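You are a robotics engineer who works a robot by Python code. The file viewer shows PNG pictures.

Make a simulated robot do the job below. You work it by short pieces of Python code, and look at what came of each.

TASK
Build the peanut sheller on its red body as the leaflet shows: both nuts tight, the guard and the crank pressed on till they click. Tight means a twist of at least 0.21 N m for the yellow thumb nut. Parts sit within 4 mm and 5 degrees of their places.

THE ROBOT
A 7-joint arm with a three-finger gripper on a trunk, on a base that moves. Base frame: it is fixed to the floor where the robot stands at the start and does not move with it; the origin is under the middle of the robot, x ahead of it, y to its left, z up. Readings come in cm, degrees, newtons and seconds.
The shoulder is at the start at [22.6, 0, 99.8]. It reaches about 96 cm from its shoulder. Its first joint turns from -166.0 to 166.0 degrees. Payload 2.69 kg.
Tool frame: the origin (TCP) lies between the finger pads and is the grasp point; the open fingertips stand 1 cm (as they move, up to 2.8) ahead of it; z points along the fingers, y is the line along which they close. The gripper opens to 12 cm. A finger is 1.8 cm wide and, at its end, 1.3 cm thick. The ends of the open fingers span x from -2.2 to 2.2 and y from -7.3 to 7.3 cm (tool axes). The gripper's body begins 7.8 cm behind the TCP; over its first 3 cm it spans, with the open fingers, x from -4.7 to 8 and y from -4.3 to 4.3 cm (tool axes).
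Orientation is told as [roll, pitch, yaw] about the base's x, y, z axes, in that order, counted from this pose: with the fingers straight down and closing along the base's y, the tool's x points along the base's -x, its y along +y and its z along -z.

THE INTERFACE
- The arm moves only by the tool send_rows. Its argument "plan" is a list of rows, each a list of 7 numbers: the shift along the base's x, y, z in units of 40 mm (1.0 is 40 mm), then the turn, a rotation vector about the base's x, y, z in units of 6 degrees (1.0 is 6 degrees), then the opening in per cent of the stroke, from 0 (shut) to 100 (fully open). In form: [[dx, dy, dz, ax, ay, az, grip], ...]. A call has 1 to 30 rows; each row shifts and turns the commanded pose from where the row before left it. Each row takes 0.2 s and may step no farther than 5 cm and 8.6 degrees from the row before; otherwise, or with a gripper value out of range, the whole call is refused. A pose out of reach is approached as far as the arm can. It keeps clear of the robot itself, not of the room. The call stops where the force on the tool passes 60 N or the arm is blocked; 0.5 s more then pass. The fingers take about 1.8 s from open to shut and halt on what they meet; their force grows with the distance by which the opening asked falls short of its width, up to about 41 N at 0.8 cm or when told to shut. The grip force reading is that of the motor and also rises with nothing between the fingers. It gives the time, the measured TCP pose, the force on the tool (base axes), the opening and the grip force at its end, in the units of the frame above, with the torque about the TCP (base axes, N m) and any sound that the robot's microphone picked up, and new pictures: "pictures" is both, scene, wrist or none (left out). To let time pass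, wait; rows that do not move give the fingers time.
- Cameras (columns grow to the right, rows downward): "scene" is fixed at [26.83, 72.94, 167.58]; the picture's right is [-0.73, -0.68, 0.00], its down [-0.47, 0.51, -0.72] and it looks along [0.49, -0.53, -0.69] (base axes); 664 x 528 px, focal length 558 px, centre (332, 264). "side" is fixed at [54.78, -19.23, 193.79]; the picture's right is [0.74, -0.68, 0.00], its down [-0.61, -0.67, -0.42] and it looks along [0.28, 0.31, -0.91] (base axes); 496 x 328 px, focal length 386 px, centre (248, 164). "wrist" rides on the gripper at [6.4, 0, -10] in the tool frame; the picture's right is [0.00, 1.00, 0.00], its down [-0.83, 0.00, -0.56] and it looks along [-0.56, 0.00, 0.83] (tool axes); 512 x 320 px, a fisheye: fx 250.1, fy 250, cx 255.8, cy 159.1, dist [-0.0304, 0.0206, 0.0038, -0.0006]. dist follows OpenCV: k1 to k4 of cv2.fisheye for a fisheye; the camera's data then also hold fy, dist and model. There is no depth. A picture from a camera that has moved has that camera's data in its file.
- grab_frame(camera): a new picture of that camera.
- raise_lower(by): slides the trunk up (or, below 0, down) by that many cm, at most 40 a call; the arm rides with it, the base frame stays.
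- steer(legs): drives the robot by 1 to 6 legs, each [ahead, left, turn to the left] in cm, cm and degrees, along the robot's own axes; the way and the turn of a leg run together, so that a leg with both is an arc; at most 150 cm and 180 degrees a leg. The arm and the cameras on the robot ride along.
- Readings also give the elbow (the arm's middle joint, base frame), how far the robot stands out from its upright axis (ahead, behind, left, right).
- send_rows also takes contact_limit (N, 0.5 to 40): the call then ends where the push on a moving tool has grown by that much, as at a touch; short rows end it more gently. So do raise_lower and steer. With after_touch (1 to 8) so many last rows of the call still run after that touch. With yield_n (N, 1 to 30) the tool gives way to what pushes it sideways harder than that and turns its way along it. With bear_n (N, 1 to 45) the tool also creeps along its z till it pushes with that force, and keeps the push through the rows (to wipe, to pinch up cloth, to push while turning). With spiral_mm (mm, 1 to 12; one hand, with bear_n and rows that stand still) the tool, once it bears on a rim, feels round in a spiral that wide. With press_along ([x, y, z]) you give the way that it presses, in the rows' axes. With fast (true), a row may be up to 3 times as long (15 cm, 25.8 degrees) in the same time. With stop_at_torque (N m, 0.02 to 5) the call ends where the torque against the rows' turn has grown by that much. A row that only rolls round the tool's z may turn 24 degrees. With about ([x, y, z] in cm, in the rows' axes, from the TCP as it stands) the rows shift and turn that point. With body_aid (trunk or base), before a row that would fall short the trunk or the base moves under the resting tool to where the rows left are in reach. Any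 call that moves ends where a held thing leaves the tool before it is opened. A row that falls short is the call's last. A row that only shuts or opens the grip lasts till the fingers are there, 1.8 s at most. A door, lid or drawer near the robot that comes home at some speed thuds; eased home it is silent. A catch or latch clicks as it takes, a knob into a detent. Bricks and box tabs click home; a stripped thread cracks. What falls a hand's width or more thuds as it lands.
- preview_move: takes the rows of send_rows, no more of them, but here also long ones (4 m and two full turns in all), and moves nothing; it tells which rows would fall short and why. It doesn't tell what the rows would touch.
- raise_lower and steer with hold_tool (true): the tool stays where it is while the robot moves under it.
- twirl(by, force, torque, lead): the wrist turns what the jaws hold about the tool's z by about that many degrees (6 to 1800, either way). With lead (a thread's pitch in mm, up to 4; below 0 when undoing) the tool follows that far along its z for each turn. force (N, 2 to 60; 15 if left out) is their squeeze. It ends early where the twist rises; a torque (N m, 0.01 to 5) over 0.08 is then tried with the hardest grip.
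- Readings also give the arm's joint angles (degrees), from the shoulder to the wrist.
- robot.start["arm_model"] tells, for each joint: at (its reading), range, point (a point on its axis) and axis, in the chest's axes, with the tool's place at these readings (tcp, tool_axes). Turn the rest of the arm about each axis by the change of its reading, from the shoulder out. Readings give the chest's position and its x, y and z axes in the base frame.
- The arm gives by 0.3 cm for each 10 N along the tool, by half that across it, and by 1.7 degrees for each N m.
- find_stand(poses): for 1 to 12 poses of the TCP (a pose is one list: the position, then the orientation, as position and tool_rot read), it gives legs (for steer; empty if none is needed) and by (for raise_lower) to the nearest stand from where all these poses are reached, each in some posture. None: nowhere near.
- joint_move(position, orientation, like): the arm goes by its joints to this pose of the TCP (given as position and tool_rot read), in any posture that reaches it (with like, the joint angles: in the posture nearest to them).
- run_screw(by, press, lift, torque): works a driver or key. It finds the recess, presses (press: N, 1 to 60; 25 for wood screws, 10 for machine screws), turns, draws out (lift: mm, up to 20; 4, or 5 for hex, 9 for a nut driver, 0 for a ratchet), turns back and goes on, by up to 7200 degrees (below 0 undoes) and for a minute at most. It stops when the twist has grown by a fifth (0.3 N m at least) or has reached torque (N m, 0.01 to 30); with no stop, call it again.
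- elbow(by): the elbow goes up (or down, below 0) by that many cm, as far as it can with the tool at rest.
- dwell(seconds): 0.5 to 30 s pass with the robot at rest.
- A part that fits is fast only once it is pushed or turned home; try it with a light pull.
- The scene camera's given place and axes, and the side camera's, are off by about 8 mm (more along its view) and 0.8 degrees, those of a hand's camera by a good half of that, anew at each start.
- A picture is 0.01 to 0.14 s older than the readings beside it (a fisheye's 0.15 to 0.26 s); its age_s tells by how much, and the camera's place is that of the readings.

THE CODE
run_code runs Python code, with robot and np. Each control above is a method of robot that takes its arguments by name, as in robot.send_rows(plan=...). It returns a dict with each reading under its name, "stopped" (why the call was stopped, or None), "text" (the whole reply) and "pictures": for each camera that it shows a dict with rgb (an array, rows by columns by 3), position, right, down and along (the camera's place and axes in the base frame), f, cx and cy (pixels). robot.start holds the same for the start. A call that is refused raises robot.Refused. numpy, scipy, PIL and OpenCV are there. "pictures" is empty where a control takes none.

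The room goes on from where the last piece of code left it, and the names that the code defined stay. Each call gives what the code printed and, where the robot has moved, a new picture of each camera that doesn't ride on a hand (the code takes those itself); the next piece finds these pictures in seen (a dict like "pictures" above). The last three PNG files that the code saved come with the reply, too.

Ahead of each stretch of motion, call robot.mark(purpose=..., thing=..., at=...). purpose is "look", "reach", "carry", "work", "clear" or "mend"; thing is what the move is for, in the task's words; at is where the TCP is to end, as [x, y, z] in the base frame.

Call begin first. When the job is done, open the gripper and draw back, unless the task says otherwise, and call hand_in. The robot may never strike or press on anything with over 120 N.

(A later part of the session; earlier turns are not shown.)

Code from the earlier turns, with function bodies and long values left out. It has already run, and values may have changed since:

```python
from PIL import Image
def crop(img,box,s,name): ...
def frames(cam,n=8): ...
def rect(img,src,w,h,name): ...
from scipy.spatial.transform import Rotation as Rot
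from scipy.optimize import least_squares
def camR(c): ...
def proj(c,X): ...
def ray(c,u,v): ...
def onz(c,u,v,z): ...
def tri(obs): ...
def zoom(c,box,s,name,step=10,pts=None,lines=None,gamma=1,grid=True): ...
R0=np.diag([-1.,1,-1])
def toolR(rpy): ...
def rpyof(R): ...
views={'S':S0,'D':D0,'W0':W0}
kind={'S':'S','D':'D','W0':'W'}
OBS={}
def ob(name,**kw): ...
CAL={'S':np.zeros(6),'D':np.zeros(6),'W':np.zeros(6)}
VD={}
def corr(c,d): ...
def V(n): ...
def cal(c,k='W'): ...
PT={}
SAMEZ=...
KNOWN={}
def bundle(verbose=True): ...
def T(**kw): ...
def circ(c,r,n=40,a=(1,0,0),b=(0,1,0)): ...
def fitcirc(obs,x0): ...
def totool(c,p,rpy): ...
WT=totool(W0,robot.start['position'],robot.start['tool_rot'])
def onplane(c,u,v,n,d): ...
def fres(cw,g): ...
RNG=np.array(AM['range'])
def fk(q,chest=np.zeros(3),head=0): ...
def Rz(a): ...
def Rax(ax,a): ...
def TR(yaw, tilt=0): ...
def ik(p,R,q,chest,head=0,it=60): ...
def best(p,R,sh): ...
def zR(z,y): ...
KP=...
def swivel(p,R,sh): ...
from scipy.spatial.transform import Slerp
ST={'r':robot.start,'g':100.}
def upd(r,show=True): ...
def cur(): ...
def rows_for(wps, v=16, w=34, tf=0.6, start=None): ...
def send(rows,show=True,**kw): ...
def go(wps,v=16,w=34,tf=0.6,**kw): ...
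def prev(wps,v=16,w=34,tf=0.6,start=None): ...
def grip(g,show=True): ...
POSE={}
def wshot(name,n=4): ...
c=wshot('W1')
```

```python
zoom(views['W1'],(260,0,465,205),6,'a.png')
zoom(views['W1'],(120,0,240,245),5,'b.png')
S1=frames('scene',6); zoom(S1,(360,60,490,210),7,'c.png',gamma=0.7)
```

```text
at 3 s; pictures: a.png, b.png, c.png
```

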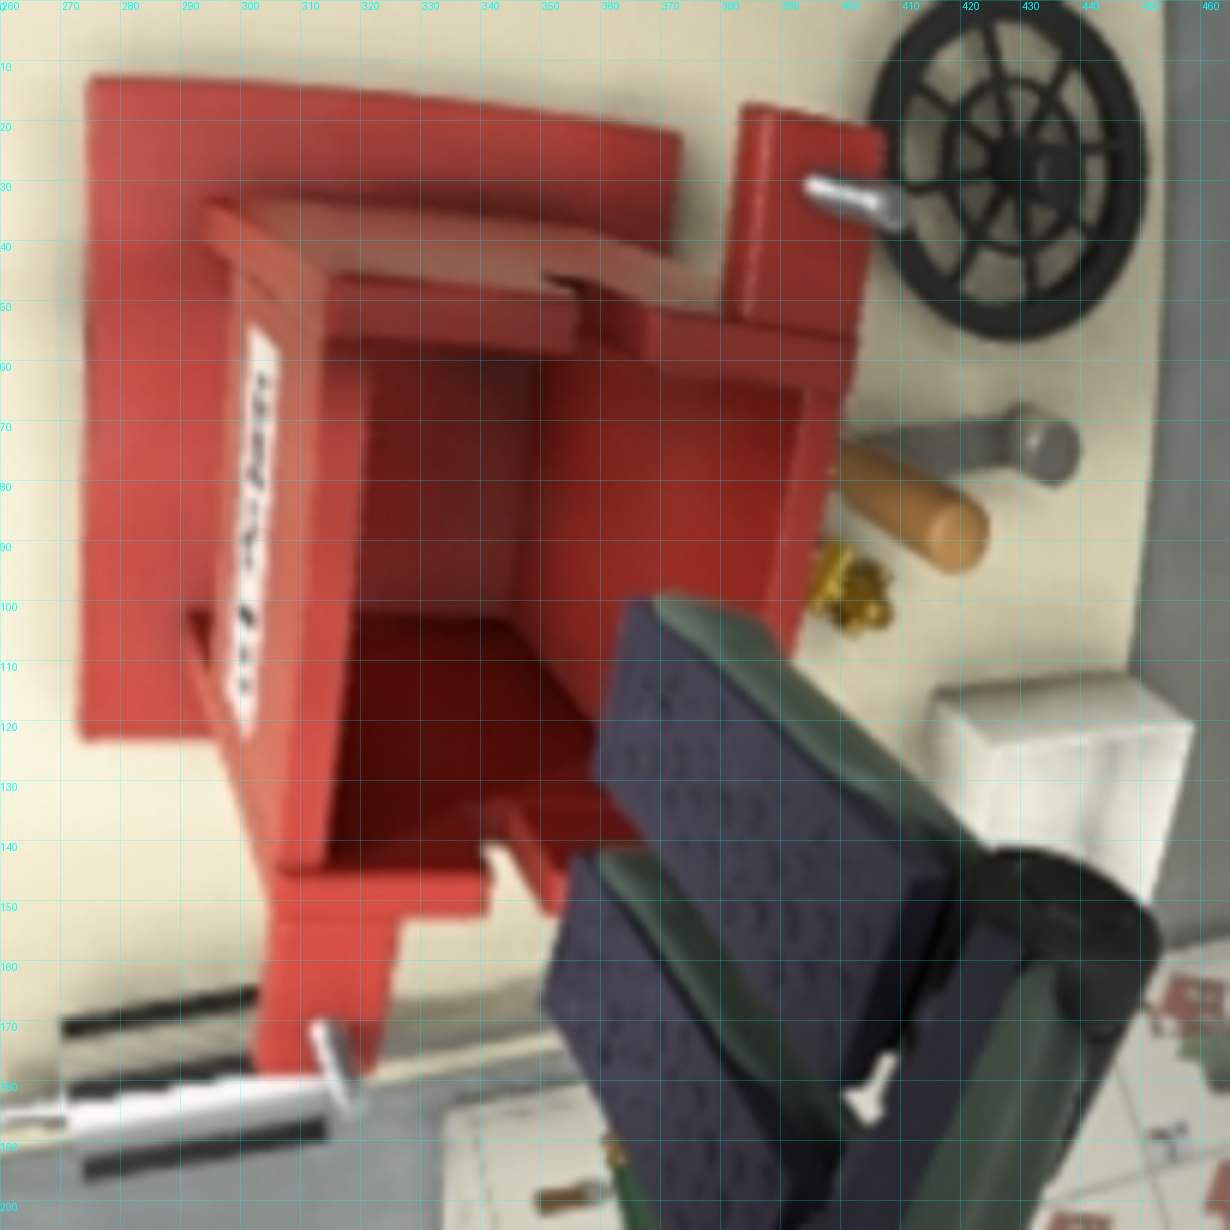

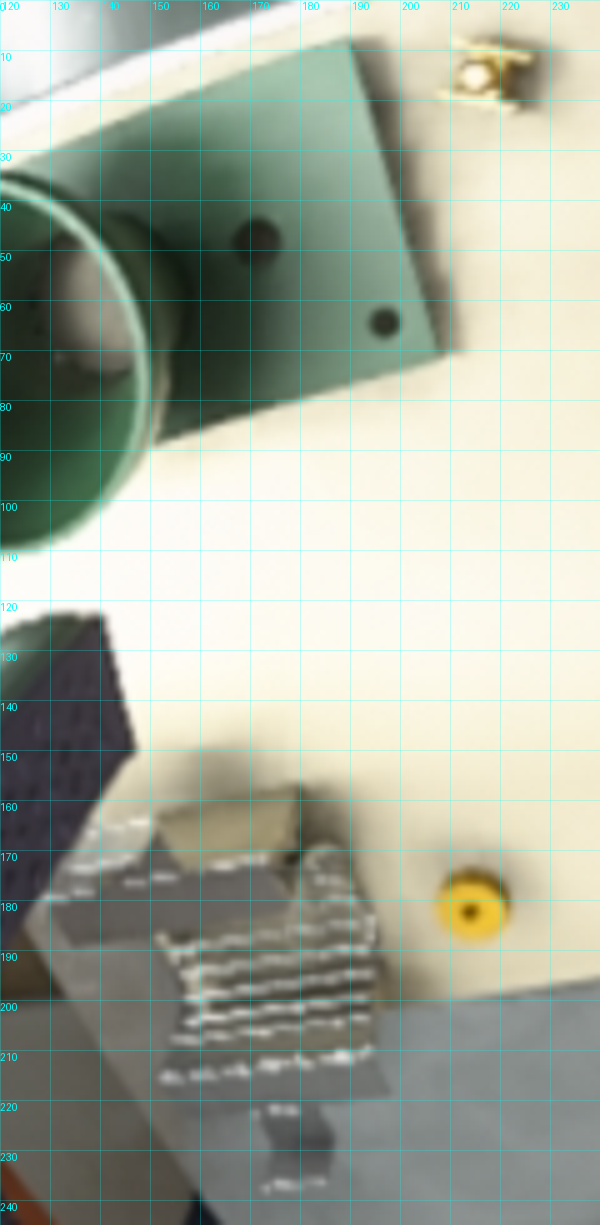

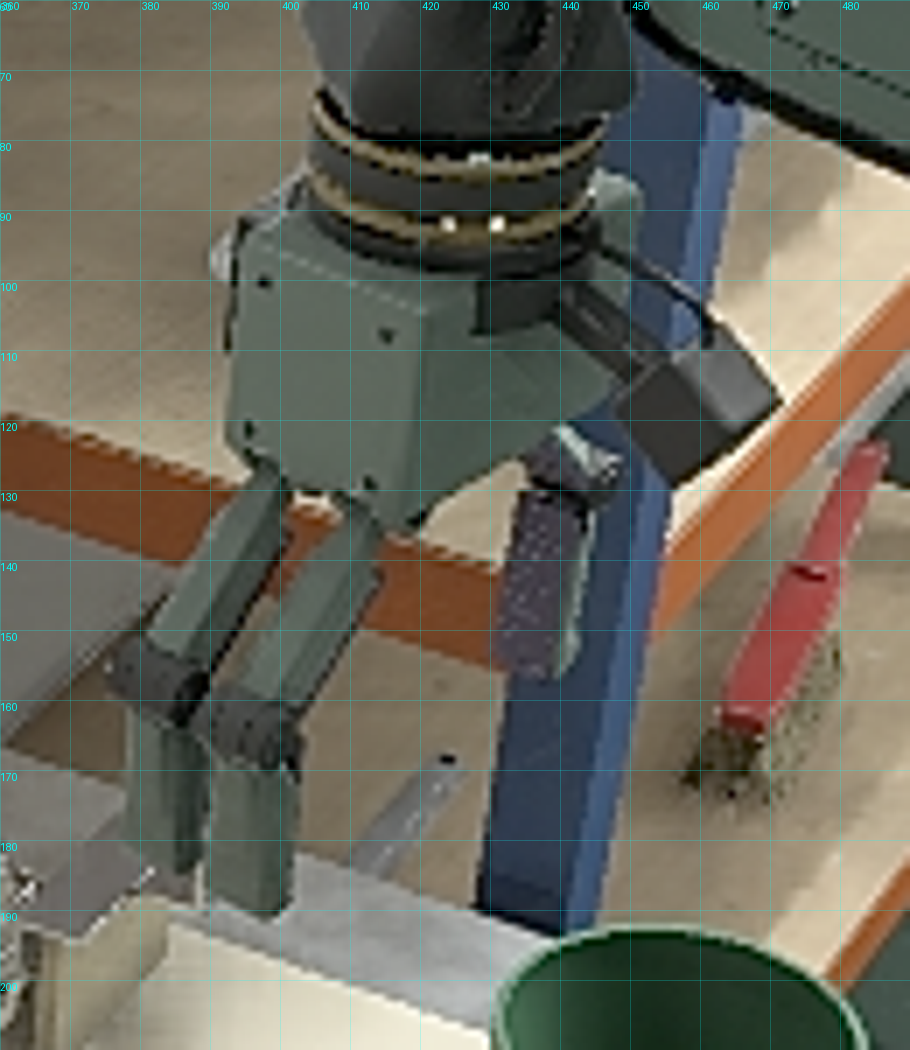

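```python
for n,p in dict(Bmm=(274.8,12.7),Bmp=(373.6,22.3),Bpm=(273,123.5),Tmm=(314.3,46.3),Tmp=(403,56.3),studN=(407.5,35),studF=(317.5,183),earN1=(407.7,21.8),earN2=(387.5,17.8),earF1=(322.5,178.7),nut2=(214,182.3),H1=(208.3,71),H2=(189.7,7.5),ha=(197,64.4),hc=(171.4,48.3),cap2=(215.2,15.3),dr3=(459.3,120.5),dr2=(424.5,124),handle=(419.3,89.3),hub=(435.3,75)).items(): ob(n,W1=p)
FG=np.array([.85,1.05,-3.6,6.0])
FIX=[]  # (kind view, world point, pixel, sigma)
p1,R1=POSE['W1']
for t,px in[((0.85,-6,1),(437.5,157)),((-0.85,-6,1),(430.3,155.5)),((2.1,7.2,1),(397.5,190.8)),((0.5,7.2,1),(389,188.5))]:
    FIX.append(('S',p1+R1@np.array(t),px,1.2)); print(proj(V('S'),p1+R1@np.array(t)),px)
from scipy.sparse import lil_matrix
def bundle(verbose=True,only=None):
    global FG
    names=[n for n in OBS if len(OBS[n])>=2]
    wv=[v for v in views if kind[v]=='W' and any(v in OBS[n] for n in names)]
    X0=[PT[n] if n in PT else tri([(V(v),*p) for v,p in OBS[n].items()])[0] for n in names]
    x0=np.r_[CAL['S'],CAL['D'],CAL['W'],FG,np.ravel([VD.get(v,np.zeros(6)) for v in wv]),np.ravel(X0)]
    idx={n:i for i,n in enumerate(names)}
    per={v:[n for n in names if v in OBS[n]] for v in views}
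    pid={v:[idx[n] for n in per[v]] for v in views}; pob={v:np.array([OBS[n][v] for n in per[v]]) for v in views}
    def unpack(x):
        C={'S':x[:6],'D':x[6:12],'W':x[12:18]}; vd={v:x[22+6*i:28+6*i] for i,v in enumerate(wv)}
        return C,vd,x[22+6*len(wv):].reshape(-1,3),x[18:22]
    def f(x):
        C,vd,X,g=unpack(x); r=[]
        for v in views:
            if not per[v]: continue
            c=corr(views[v],C[kind[v]]+vd.get(v,0))
            r.append(((proj(c,X[pid[v]])-pob[v])/0.6).ravel())
        r.append(C['S']/[.5,.5,.8,.6,.6,.6]); r.append(C['D']/[.5,.5,.8,.6,.6,.6]); r.append(C['W']/[.35,.35,.5,.5,.5,.5])
        r.append(fres(C['W'],g))
        for v in wv: r.append(vd[v]/np.array([.03,.03,.03,.06,.06,.06])/(3 if v=='W0' else 1))
        for g in SAMEZ:
            z=np.array([X[idx[n],2] for n in g if n in idx]); r.append((z-z.mean())/0.04)
        for k,P,px,sg in FIX: r.append((proj(corr(views[k],C[k]),P)[0]-px)/sg)
        for n,(p,s) in KNOWN.items():
            if n in idx: r.append((X[idx[n]]-p)/s)
        return np.concatenate(r)
    s=least_squares(f,x0,loss='soft_l1',f_scale=1.5,max_nfev=40)
    C,vd,X,FG=unpack(s.x); CAL.update(C); VD.update(vd)
    for n in names: PT[n]=X[idx[n]]
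    print(CAL,FG,'camera in tool',cal(WT)['position'],'rms',np.sqrt(np.mean(s.fun**2)).round(2))
    if verbose:
        for n in names:
            e={v:np.round(proj(V(v),PT[n])[0]-p,1).tolist() for v,p in OBS[n].items()}
            if only is None or n in only: print(n,np.round(PT[n],2),{v:x for v,x in e.items() if np.hypot(*x)>0.9})
bundle(); print(VD)
```

```text
[[434.768 156.35 ]] (437.5, 157)
[[426.928 152.682]] (430.3, 155.5)
[[393.11  191.356]] (397.5, 190.8)
[[385.471 187.311]] (389, 188.5)
{'S': array([-0.458,  0.587, -1.095,  0.153, -0.203, -1.063]), 'D': array([ 0.094, -0.162,  0.022, -0.323, -0.386,  0.064]), 'W': array([ 0.452,  0.585, -0.464, -0.121,  0.08 ,  0.372])} [ 0.839  0.921 -3.786  6.029] camera in tool [  6.154   0.214 -10.642] rms 0.69
Bmm [65.47  8.84 84.12] {'W0': [0.8, 0.6]}
Bmp [65.31 25.68 84.15] {}
Bpm [85.24  9.09 84.13] {}
Tpp [81.8  22.94 99.53] {}
Tmm [68.78 11.89 99.52] {'S': [-0.5, -1.1]}
Tmp [68.62 22.65 99.55] {}
studF [ 84.72  13.5  102.15] {'W1': [0.2, 1.0]}
studN [ 65.85  21.2  102.16] {'W0': [-1.1, 0.2]}
nut1 [86.25 34.55 84.58] {}
nut2 [98.8  -2.87 84.57] {}
H1 [75.21 -1.94 84.71] {}
H2 [64.03 -4.42 84.7 ] {}
H3 [ 68.74 -25.79  84.7 ] {}
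ha [73.89 -3.78 84.71] {}
hb [ 70.2  -24.    84.71] {}
hc [70.74 -7.97 84.71] {}
dr1 [92.77 41.64 87.67] {}
dr2 [82.57 39.61 87.66] {'S': [0.9, 0.1], 'W1': [0.9, 0.8]}
dr3 [80.84 49.13 87.69] {'W0': [-0.1, -0.9], 'W1': [-0.9, -0.1]}
dr4 [91.11 50.91 87.67] {}
mat [52.18 43.36 83.12] {}
peg1 [58.25 34.6  83.95] {}
peg2 [57.03 40.29 83.72] {}
handle [74.8  33.49 90.4 ] {}
hub [72.81 41.   85.12] {}
cap2 [65.73 -0.15 86.7 ] {}
earN1 [64.46 22.58 99.56] {'S': [-0.2, 1.1]}
earN2 [64.51 20.   99.52] {}
earF1 [86.   14.91 99.52] {}
{'W0': array([ 0.072,  0.05 ,  0.075, -0.089,  0.137,  0.054]), 'W1': array([-0.012, -0.   , -0.011, -0.015, -0.033, -0.013])}
at 3 s; pictures: none, as the robot has not moved
```

```python
def drawer_frame():
    a,b,c,d=[PT[k] for k in('dr1','dr2','dr3','dr4')]
    ex=(a-b+d-c); ey=(c-b+d-a); ang=(np.degrees(np.arctan2(ex[1],ex[0]))+np.degrees(np.arctan2(ey[1],ey[0]))-90)/2
    return (a+b+c+d)/4,ang,np.linalg.norm(ex)/2,np.linalg.norm(ey)/2
C,ang,wd,dp=drawer_frame(); print(C,ang,wd,dp)
Rg=TR(ang-90,25); dvec=Rz(ang)@[0,1,0]
G=C+dvec*(-dp/2+1.3); G[2]=C[2]-1.0
pre=G-9*Rg[:,2]; print(G,pre,Rg[:,2])
wps=[((83,29,109),TR(-60,18)),(pre,Rg)]
prev(wps)
robot.mark(purpose='reach',thing='drawer',at=list(G))
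go(wps)
c=wshot('W2'); zoom(c,(0,0,512,320),2.8,'a.png',step=20,pts=list(PT.values()),grid=False)
```

```text
[86.821 45.322 87.677] 10.381564423596679 10.410001965957035 9.541393394975795
[87.446 41.908 86.677] [88.132 38.167 94.833] [-0.076  0.416 -0.906]
18 rows: every row is in reach
t 7.0 stop None p [88.01, 38.17, 94.91] rot [0.1, 24.7, -79.6] F [0.3, 0.0, 0.2] M [0.02, -0.01, -0.01] open 11.99 ff 0.0 q [26.8, 103.8, -85.8, 87.4, -60.8, 75.3, -40.0] elb [69.79, -1.67, 112.72] chz 103.61 {"joints allow a turn about the tool's z of": [220.0, -130.0]}
at 7 s; pictures: scene, side, a.png
```

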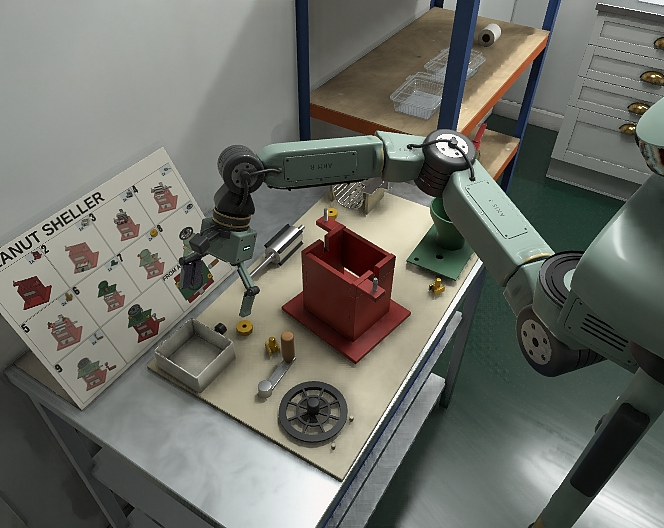

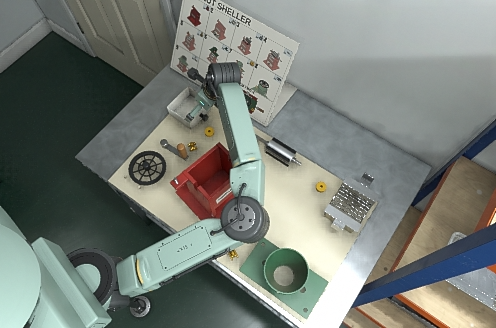

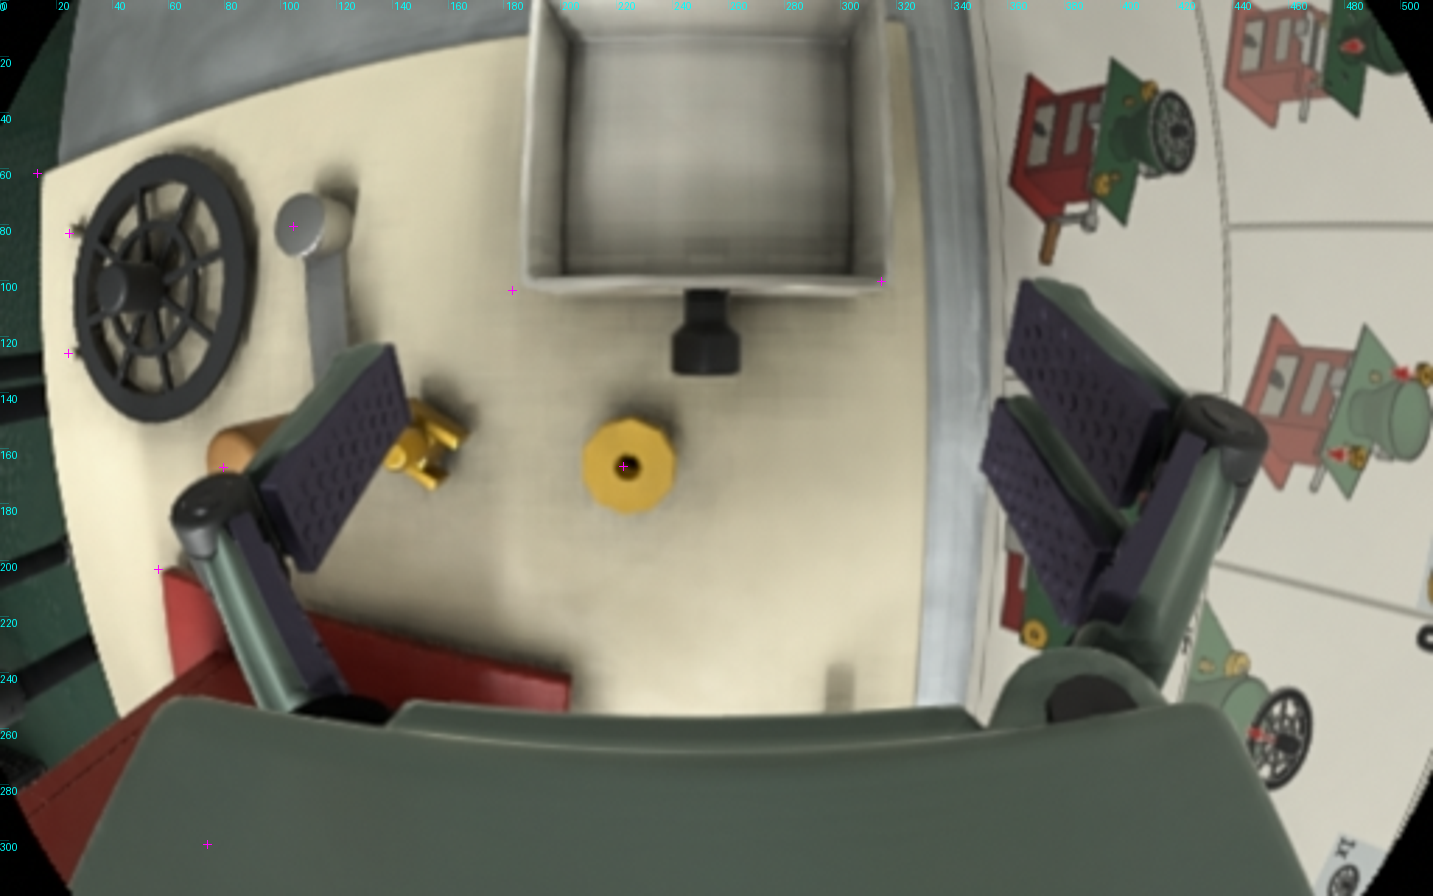

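```python
zoom(views['W2'],(0,40,190,230),7,'a.png')
zoom(views['W2'],(170,0,340,260),5,'b.png')
im=Image.fromarray(views['W2']['rgb']).crop((350,0,512,300)).rotate(90,expand=True); im.resize((1500,810),Image.LANCZOS).save('c.png')
```

```text
at 7 s; pictures: a.png, b.png, c.png
```

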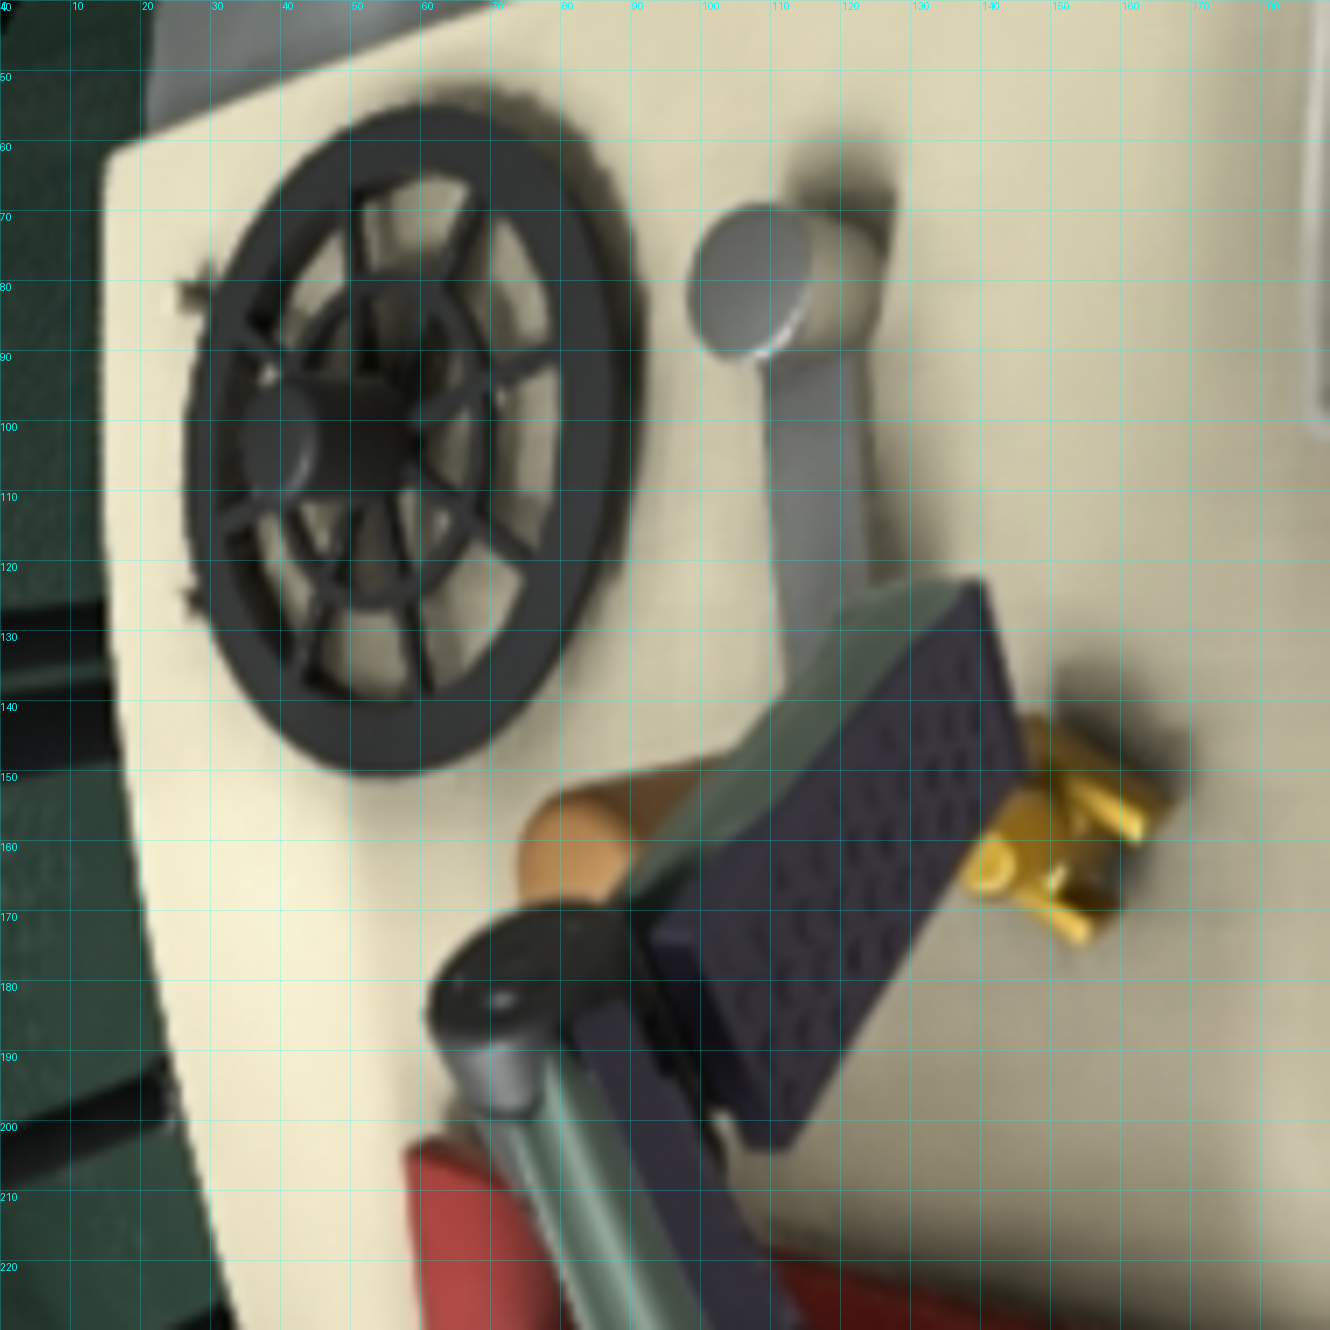

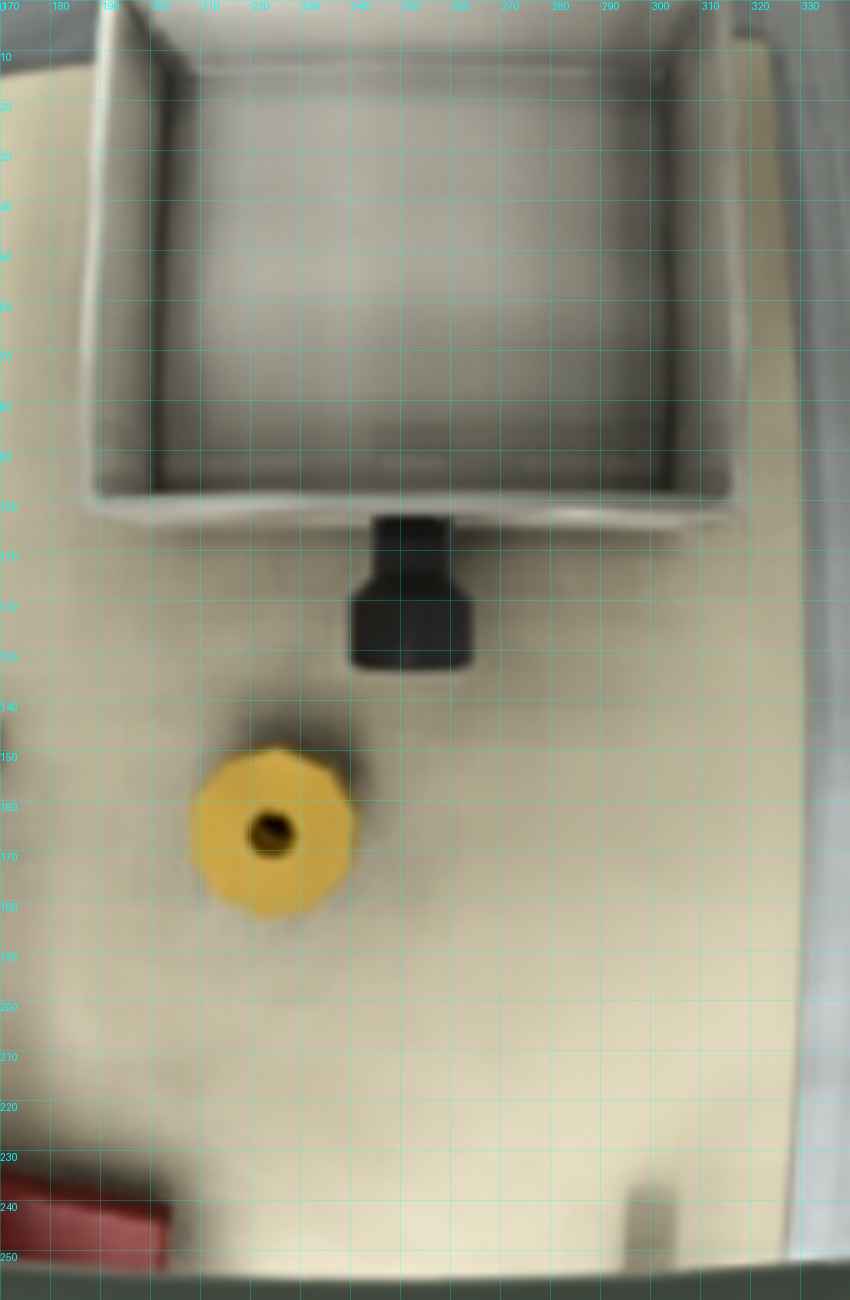

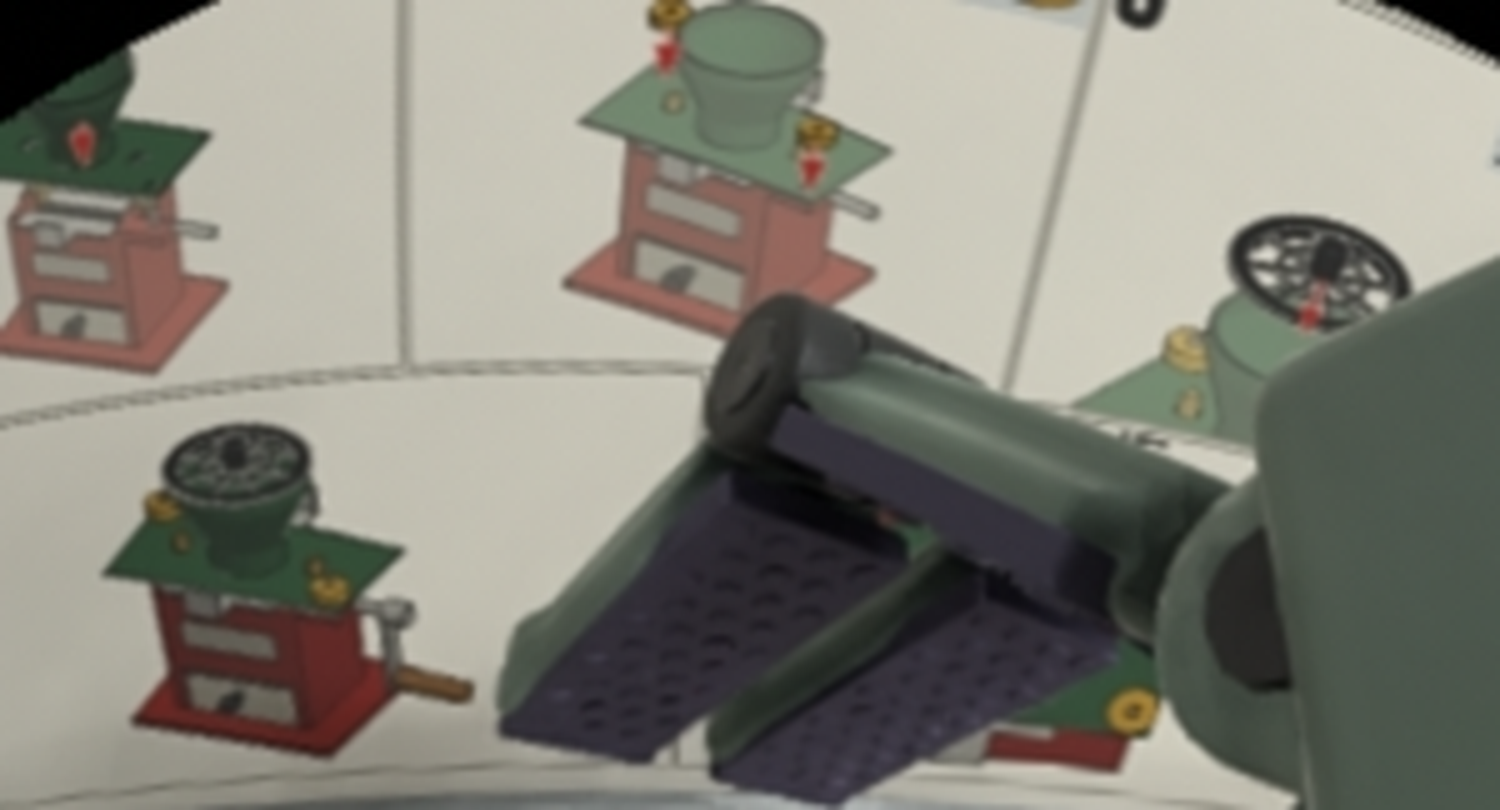

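```python
for n,p in dict(dr2=(187.3,101.5),dr1=(317.8,101.5),nut1=(224.3,166.7),hub=(107,80.3),handle=(82,163),Bmp=(57.7,204.5),Bpp=(204,245),mat=(15,62),gk=(39.7,102.5),cap1=(141,164)).items(): ob(n,W2=p)
ob('Bpp',S=(281.7,307)); ob('gk',S=(313.5,402)); ob('cap1',S=(272,338.5)); SAMEZ[0].append('Bpp'); SAMEZ.append(['cap1','cap2'])
OBS['dr2'].pop('W1')
bundle()
C,ang,wd,dp=drawer_frame(); print(C,ang,wd,dp)
c=V('W2'); print([onz(c,*p,C[2]) for p in[(187.3,101.5),(317.8,101.5),(188.5,10),(316,10),(186.3,70),(319,70)]])
print('knob',[onz(c,*p,C[2]-2.2) for p in[(239.7,133),(264.5,133),(252,104)]])
```

```text
{'S': array([-0.565,  0.742, -1.355,  0.237, -0.184, -0.925]), 'D': array([ 0.039, -0.062, -0.188, -0.258, -0.305,  0.134]), 'W': array([ 0.474,  0.579, -0.429, -0.131, -0.019,  0.401])} [ 0.838  0.921 -3.772  6.015] camera in tool [  6.139   0.237 -10.609] rms 0.68
Bmm [65.52  8.82 84.01] {'W0': [0.8, 0.5]}
Bmp [65.41 25.63 84.04] {'W1': [-1.0, 0.1]}
Bpm [85.34  9.05 84.02] {}
Tpp [81.93 22.93 99.45] {}
Tmm [68.83 11.88 99.45] {'S': [-0.5, -1.0]}
Tmp [68.69 22.67 99.47] {}
studF [ 84.81  13.48 102.08] {'W1': [0.1, 1.1]}
studN [ 65.91  21.22 102.08] {'W0': [-1.0, 0.1]}
nut1 [86.39 34.56 84.52] {}
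nut2 [98.91 -2.97 84.52] {}
H1 [75.27 -1.99 84.61] {}
H2 [64.06 -4.46 84.61] {}
H3 [ 68.74 -25.9   84.61] {}
ha [73.94 -3.84 84.61] {}
hb [ 70.22 -24.1   84.61] {}
hc [70.78 -8.03 84.61] {}
dr1 [93.01 41.64 87.6 ] {}
dr2 [82.85 39.82 87.6 ] {}
dr3 [80.99 49.2  87.62] {}
dr4 [91.33 50.99 87.6 ] {}
mat [52.28 43.46 82.91] {}
peg1 [58.34 34.68 83.78] {}
peg2 [57.13 40.39 83.54] {}
handle [74.87 33.74 90.18] {'S': [-0.4, 1.5], 'W2': [0.1, 0.9]}
hub [72.97 41.09 84.96] {}
cap2 [65.78 -0.19 86.56] {}
earN1 [64.52 22.61 99.47] {'S': [-0.1, 1.1]}
earN2 [64.56 20.02 99.44] {}
earF1 [86.1  14.89 99.45] {}
Bpp [85.37 25.77 84.01] {}
gk [63.98 38.11 86.21] {}
cap1 [78.99 33.85 86.55] {}
[87.046 45.413 87.605] 10.32901734775313 10.403022468560737 9.530826032060252
[array([82.867, 39.834, 87.605]), array([93.01 , 41.626, 87.605]), array([81.269, 47.66 , 87.605]), array([91.727, 49.479, 87.605]), array([82.294, 42.351, 87.605]), array([92.69 , 44.181, 87.605])]
knob [array([87.311, 37.898, 85.405]), array([89.417, 38.271, 85.405]), array([87.918, 40.551, 85.405])]
at 7 s; pictures: none, as the robot has not moved
```

```python
def chest():
    r=ST['r']; ax=np.array(r['chest axes']); return np.array(r['chest position']),np.degrees(np.arctan2(ax[0][1],ax[0][0]))
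def simq(path,q=None):
    q=np.array(ST['r']['joint angles'] if q is None else q,float); ch,hd=chest(); out=[]
    for p,R in path:
        q,e=ik(p,R,q,ch,hd); J=fk(q,ch,hd)[2]; out.append((q.copy(),J[3],J[5],e))
    return out
_,path=rows_for(wps,start=POSE['W1']); o=simq(path,[71.0,115.1,-51.7,105.5,-51.8,115.2,-127.8]); print('model',o[-1],'real',ST['r']['joint angles'],ST['r']['elbow'])
Rg=TR(ang-90,25); dvec=Rz(ang)@[0,1,0]
G=C+dvec*(-dp/2+1.3); G[2]=C[2]-1.0; print(G)
_,path=rows_for([(G,Rg)]); o=simq(path); print(o[-1])
print(robot.preview_move(plan=rows_for([(G,Rg)])[0]))
```

```text
model (array([ 26.375, 114.659, -97.529,  87.101, -46.74 ,  66.485, -47.116]), array([ 68.119,  -0.409, 118.21 ]), array([ 89.925,  28.383, 116.168]), np.float64(0.003335824642010169)) real [26.8, 103.8, -85.8, 87.4, -60.8, 75.3, -40.0] [69.79, -1.67, 112.72]
[87.668 42.003 86.605]
(array([ 22.216,  98.307, -92.276,  88.029, -66.544,  67.773, -37.959]), array([ 71.409,   0.87 , 108.671]), array([ 89.45 ,  32.218, 107.94 ]), np.float64(0.003432962557557086))
{'stopped': None, 'text': 'every row is in reach', 'every row is in reach': '', 'pictures': {}}
at 7 s; pictures: scene, side
```

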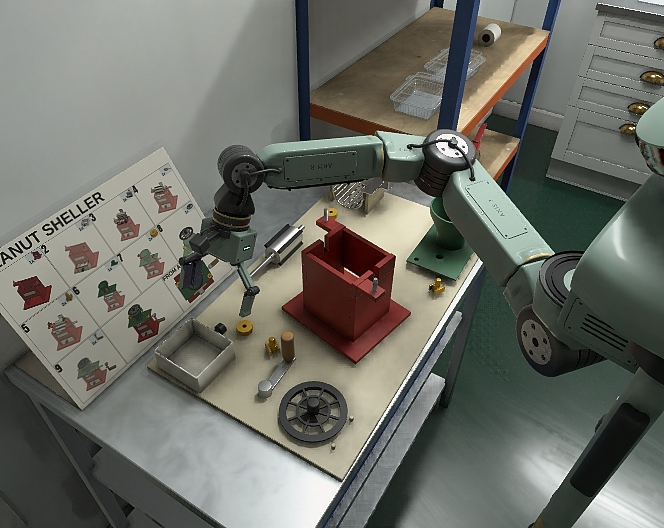

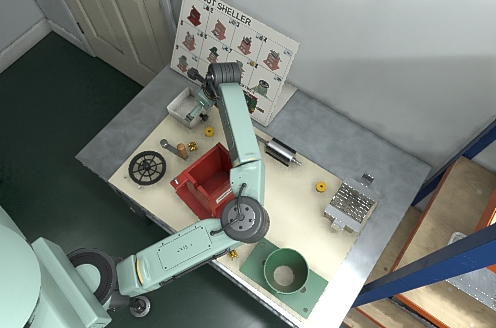

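```python
robot.mark(purpose='reach',thing='drawer',at=list(G))
upd(robot.elbow(by=8))
go([(G,Rg)],v=9)
r=grip(78)
c=wshot('W3'); zoom(c,(0,0,512,320),2.8,'a.png',step=20,pts=list(PT.values()),grid=False)
```

```text
t 8.0 stop None p [88.13, 38.3, 94.83] rot [0.3, 24.7, -79.6] F [-0.1, 0.6, 0.2] M [0.0, 0.0, 0.01] open 11.99 ff 0.1 q [25.3, 120.1, -103.6, 87.4, -39.5, 62.8, -51.1] elb [67.08, 0.55, 121.03] chz 103.51 {}
t 10.3 stop None p [87.66, 41.81, 86.66] rot [-0.2, 25.1, -79.7] F [-1.0, -0.8, -0.3] M [0.02, -0.03, 0.0] open 11.99 ff 0.0 q [21.2, 107.9, -102.4, 88.1, -53.8, 59.6, -43.6] elb [70.7, 1.95, 113.94] chz 103.42 {"joints allow a turn about the tool's z of": [230.0, -130.0]}
t 11.2 stop None p [87.66, 41.81, 86.67] rot [-0.2, 25.1, -79.7] F [-0.3, -0.2, 0.6] M [-0.02, 0.04, 0.07] open 10.6 ff 40.9 q [21.2, 107.9, -102.4, 88.1, -53.8, 59.6, -43.6] elb [70.7, 1.95, 113.94] chz 103.43 {'mean force': [-0.12, 0.03, 0.11], "joints allow a turn about the tool's z of": [230.0, -130.0]}
at 11 s; pictures: scene, side, a.png
```

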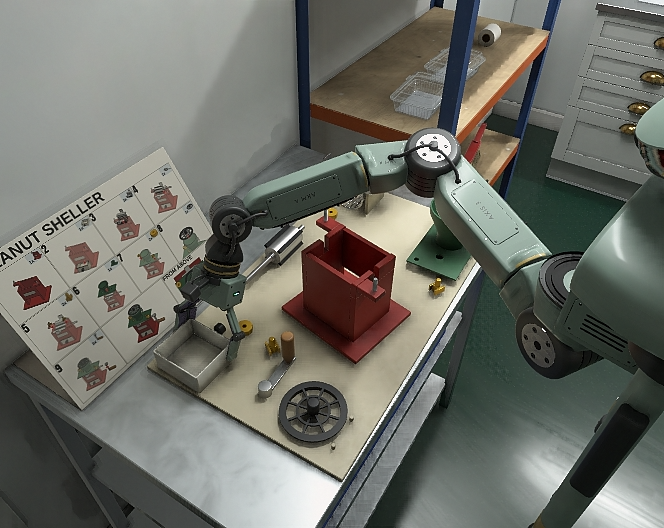

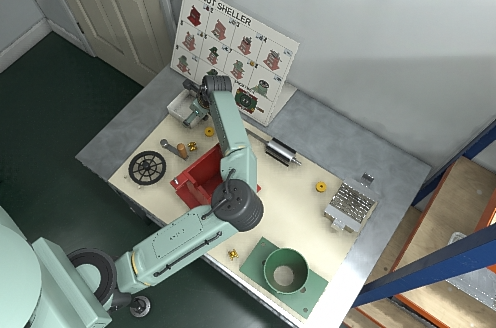

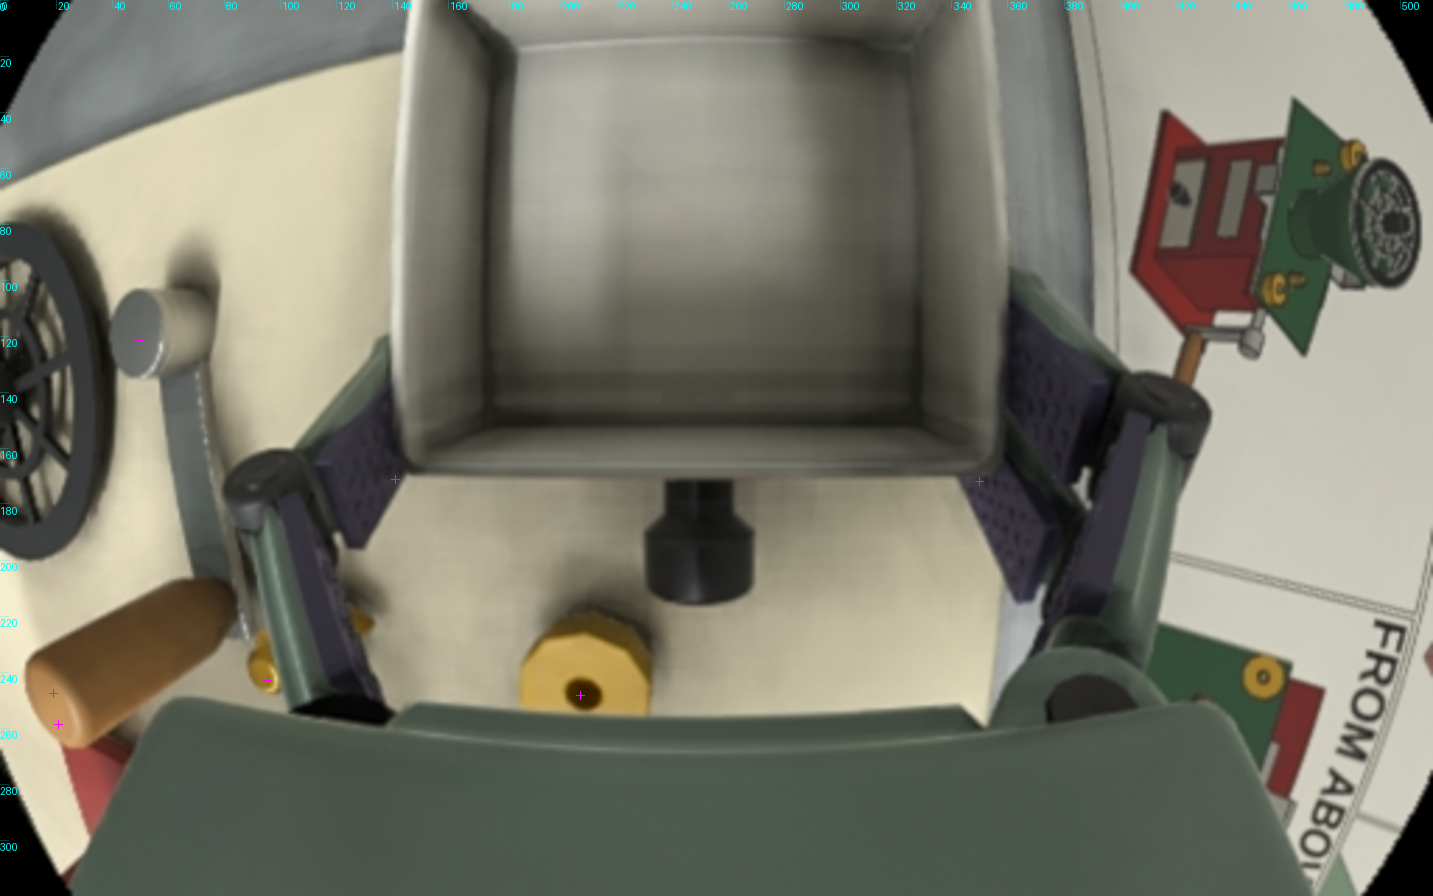

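```python
for n,p in dict(nut1=(208.3,247.5),hub=(49,119.3),cap1=(94,239)).items(): ob(n,W3=p)
Gp,GR=cur()
Rp=Rz(0.4-10.33)@GR
wps=[((Gp[0],Gp[1],91),GR,None,10),((85,34.5,108),None),((75.5,1.6,108),Rp),((75.5,1.6,96),None)]
prev(wps)
robot.mark(purpose='carry',thing='drawer',at=[75.4,7.8,87.8])
go(wps)
c=wshot('W4'); zoom(c,(0,0,512,320),2.8,'a.png',step=20,pts=list(PT.values()),grid=False)
```

```text
26 rows: every row is in reach
t 16.7 stop None p [75.49, 1.64, 95.93] rot [-0.1, 25.3, -89.5] F [-0.5, -0.9, -2.1] M [-0.03, 0.01, 0.04] open 10.6 ff 40.6 q [82.6, 92.2, -70.2, 113.6, -58.5, 92.8, -53.7] elb [45.42, -24.07, 106.03] chz 103.39 {"joints allow a turn about the tool's z of": [100.0, -120.0]}
at 17 s; pictures: scene, side, a.png
```

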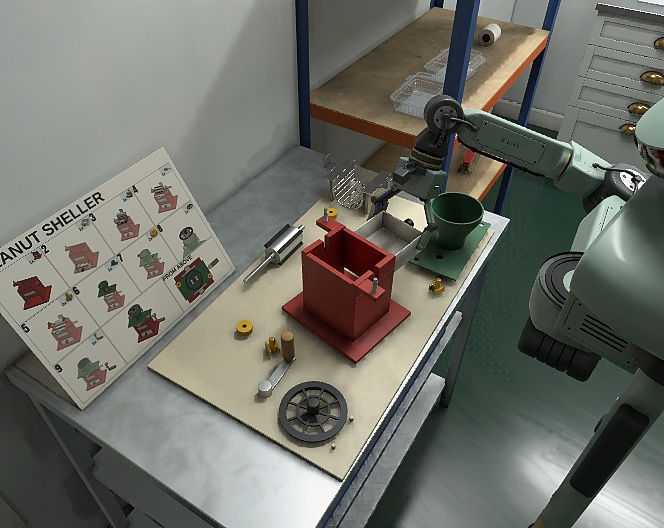

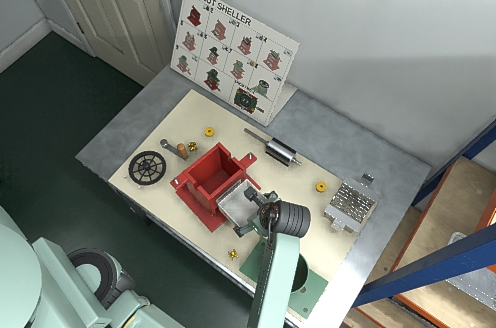

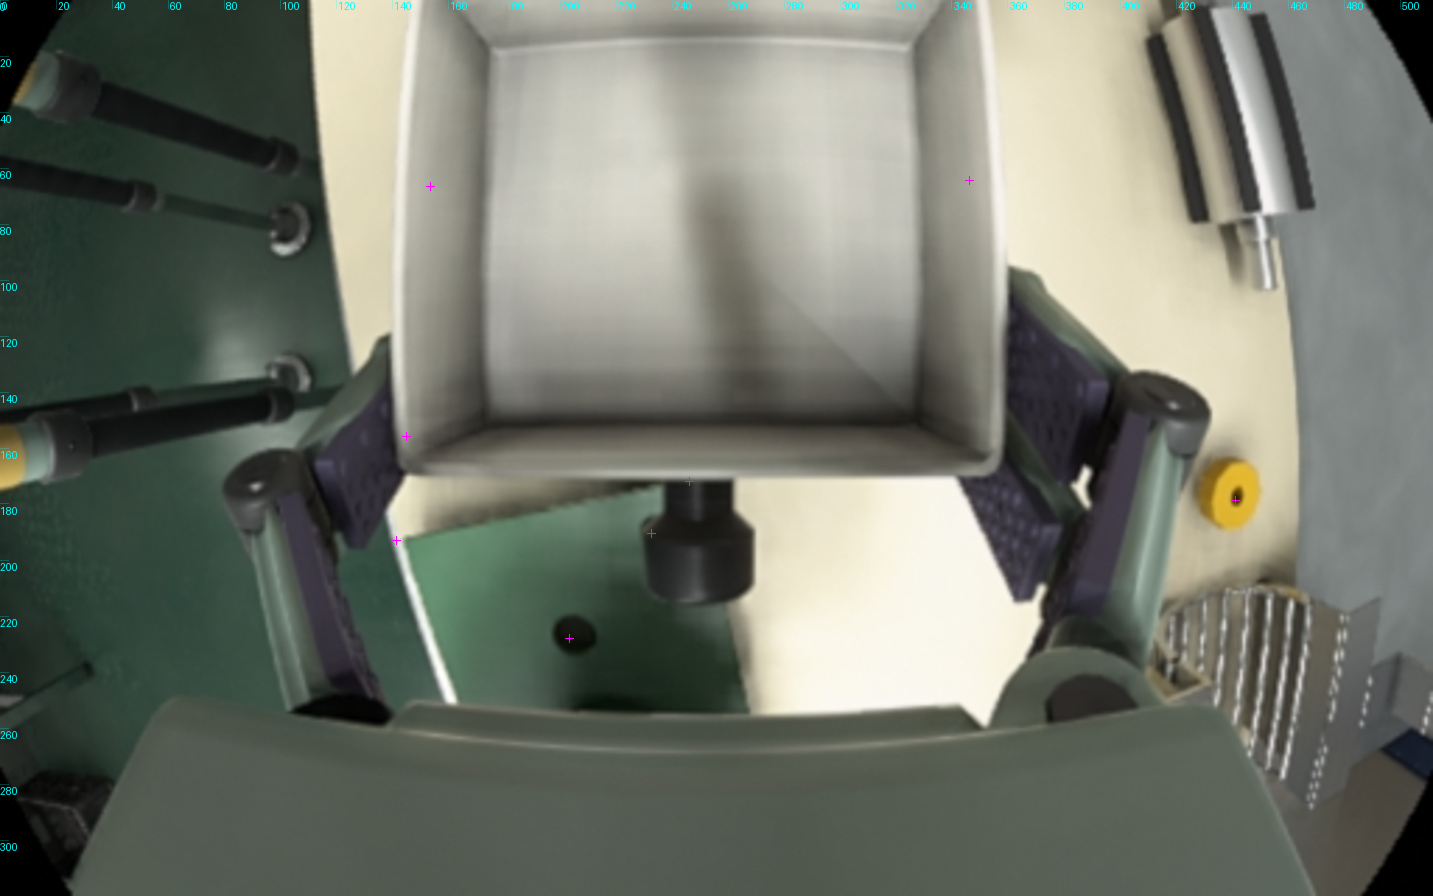

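```python
S2=frames('scene',6); D2=frames('side',6)
zoom(views['W4'],(130,160,460,260),4.4,'a.png')
zoom(S2,(340,195,440,275),12,'b.png')
zoom(D2,(195,160,285,240),12,'c.png')
```

```text
at 17 s; pictures: a.png, b.png, c.png
```

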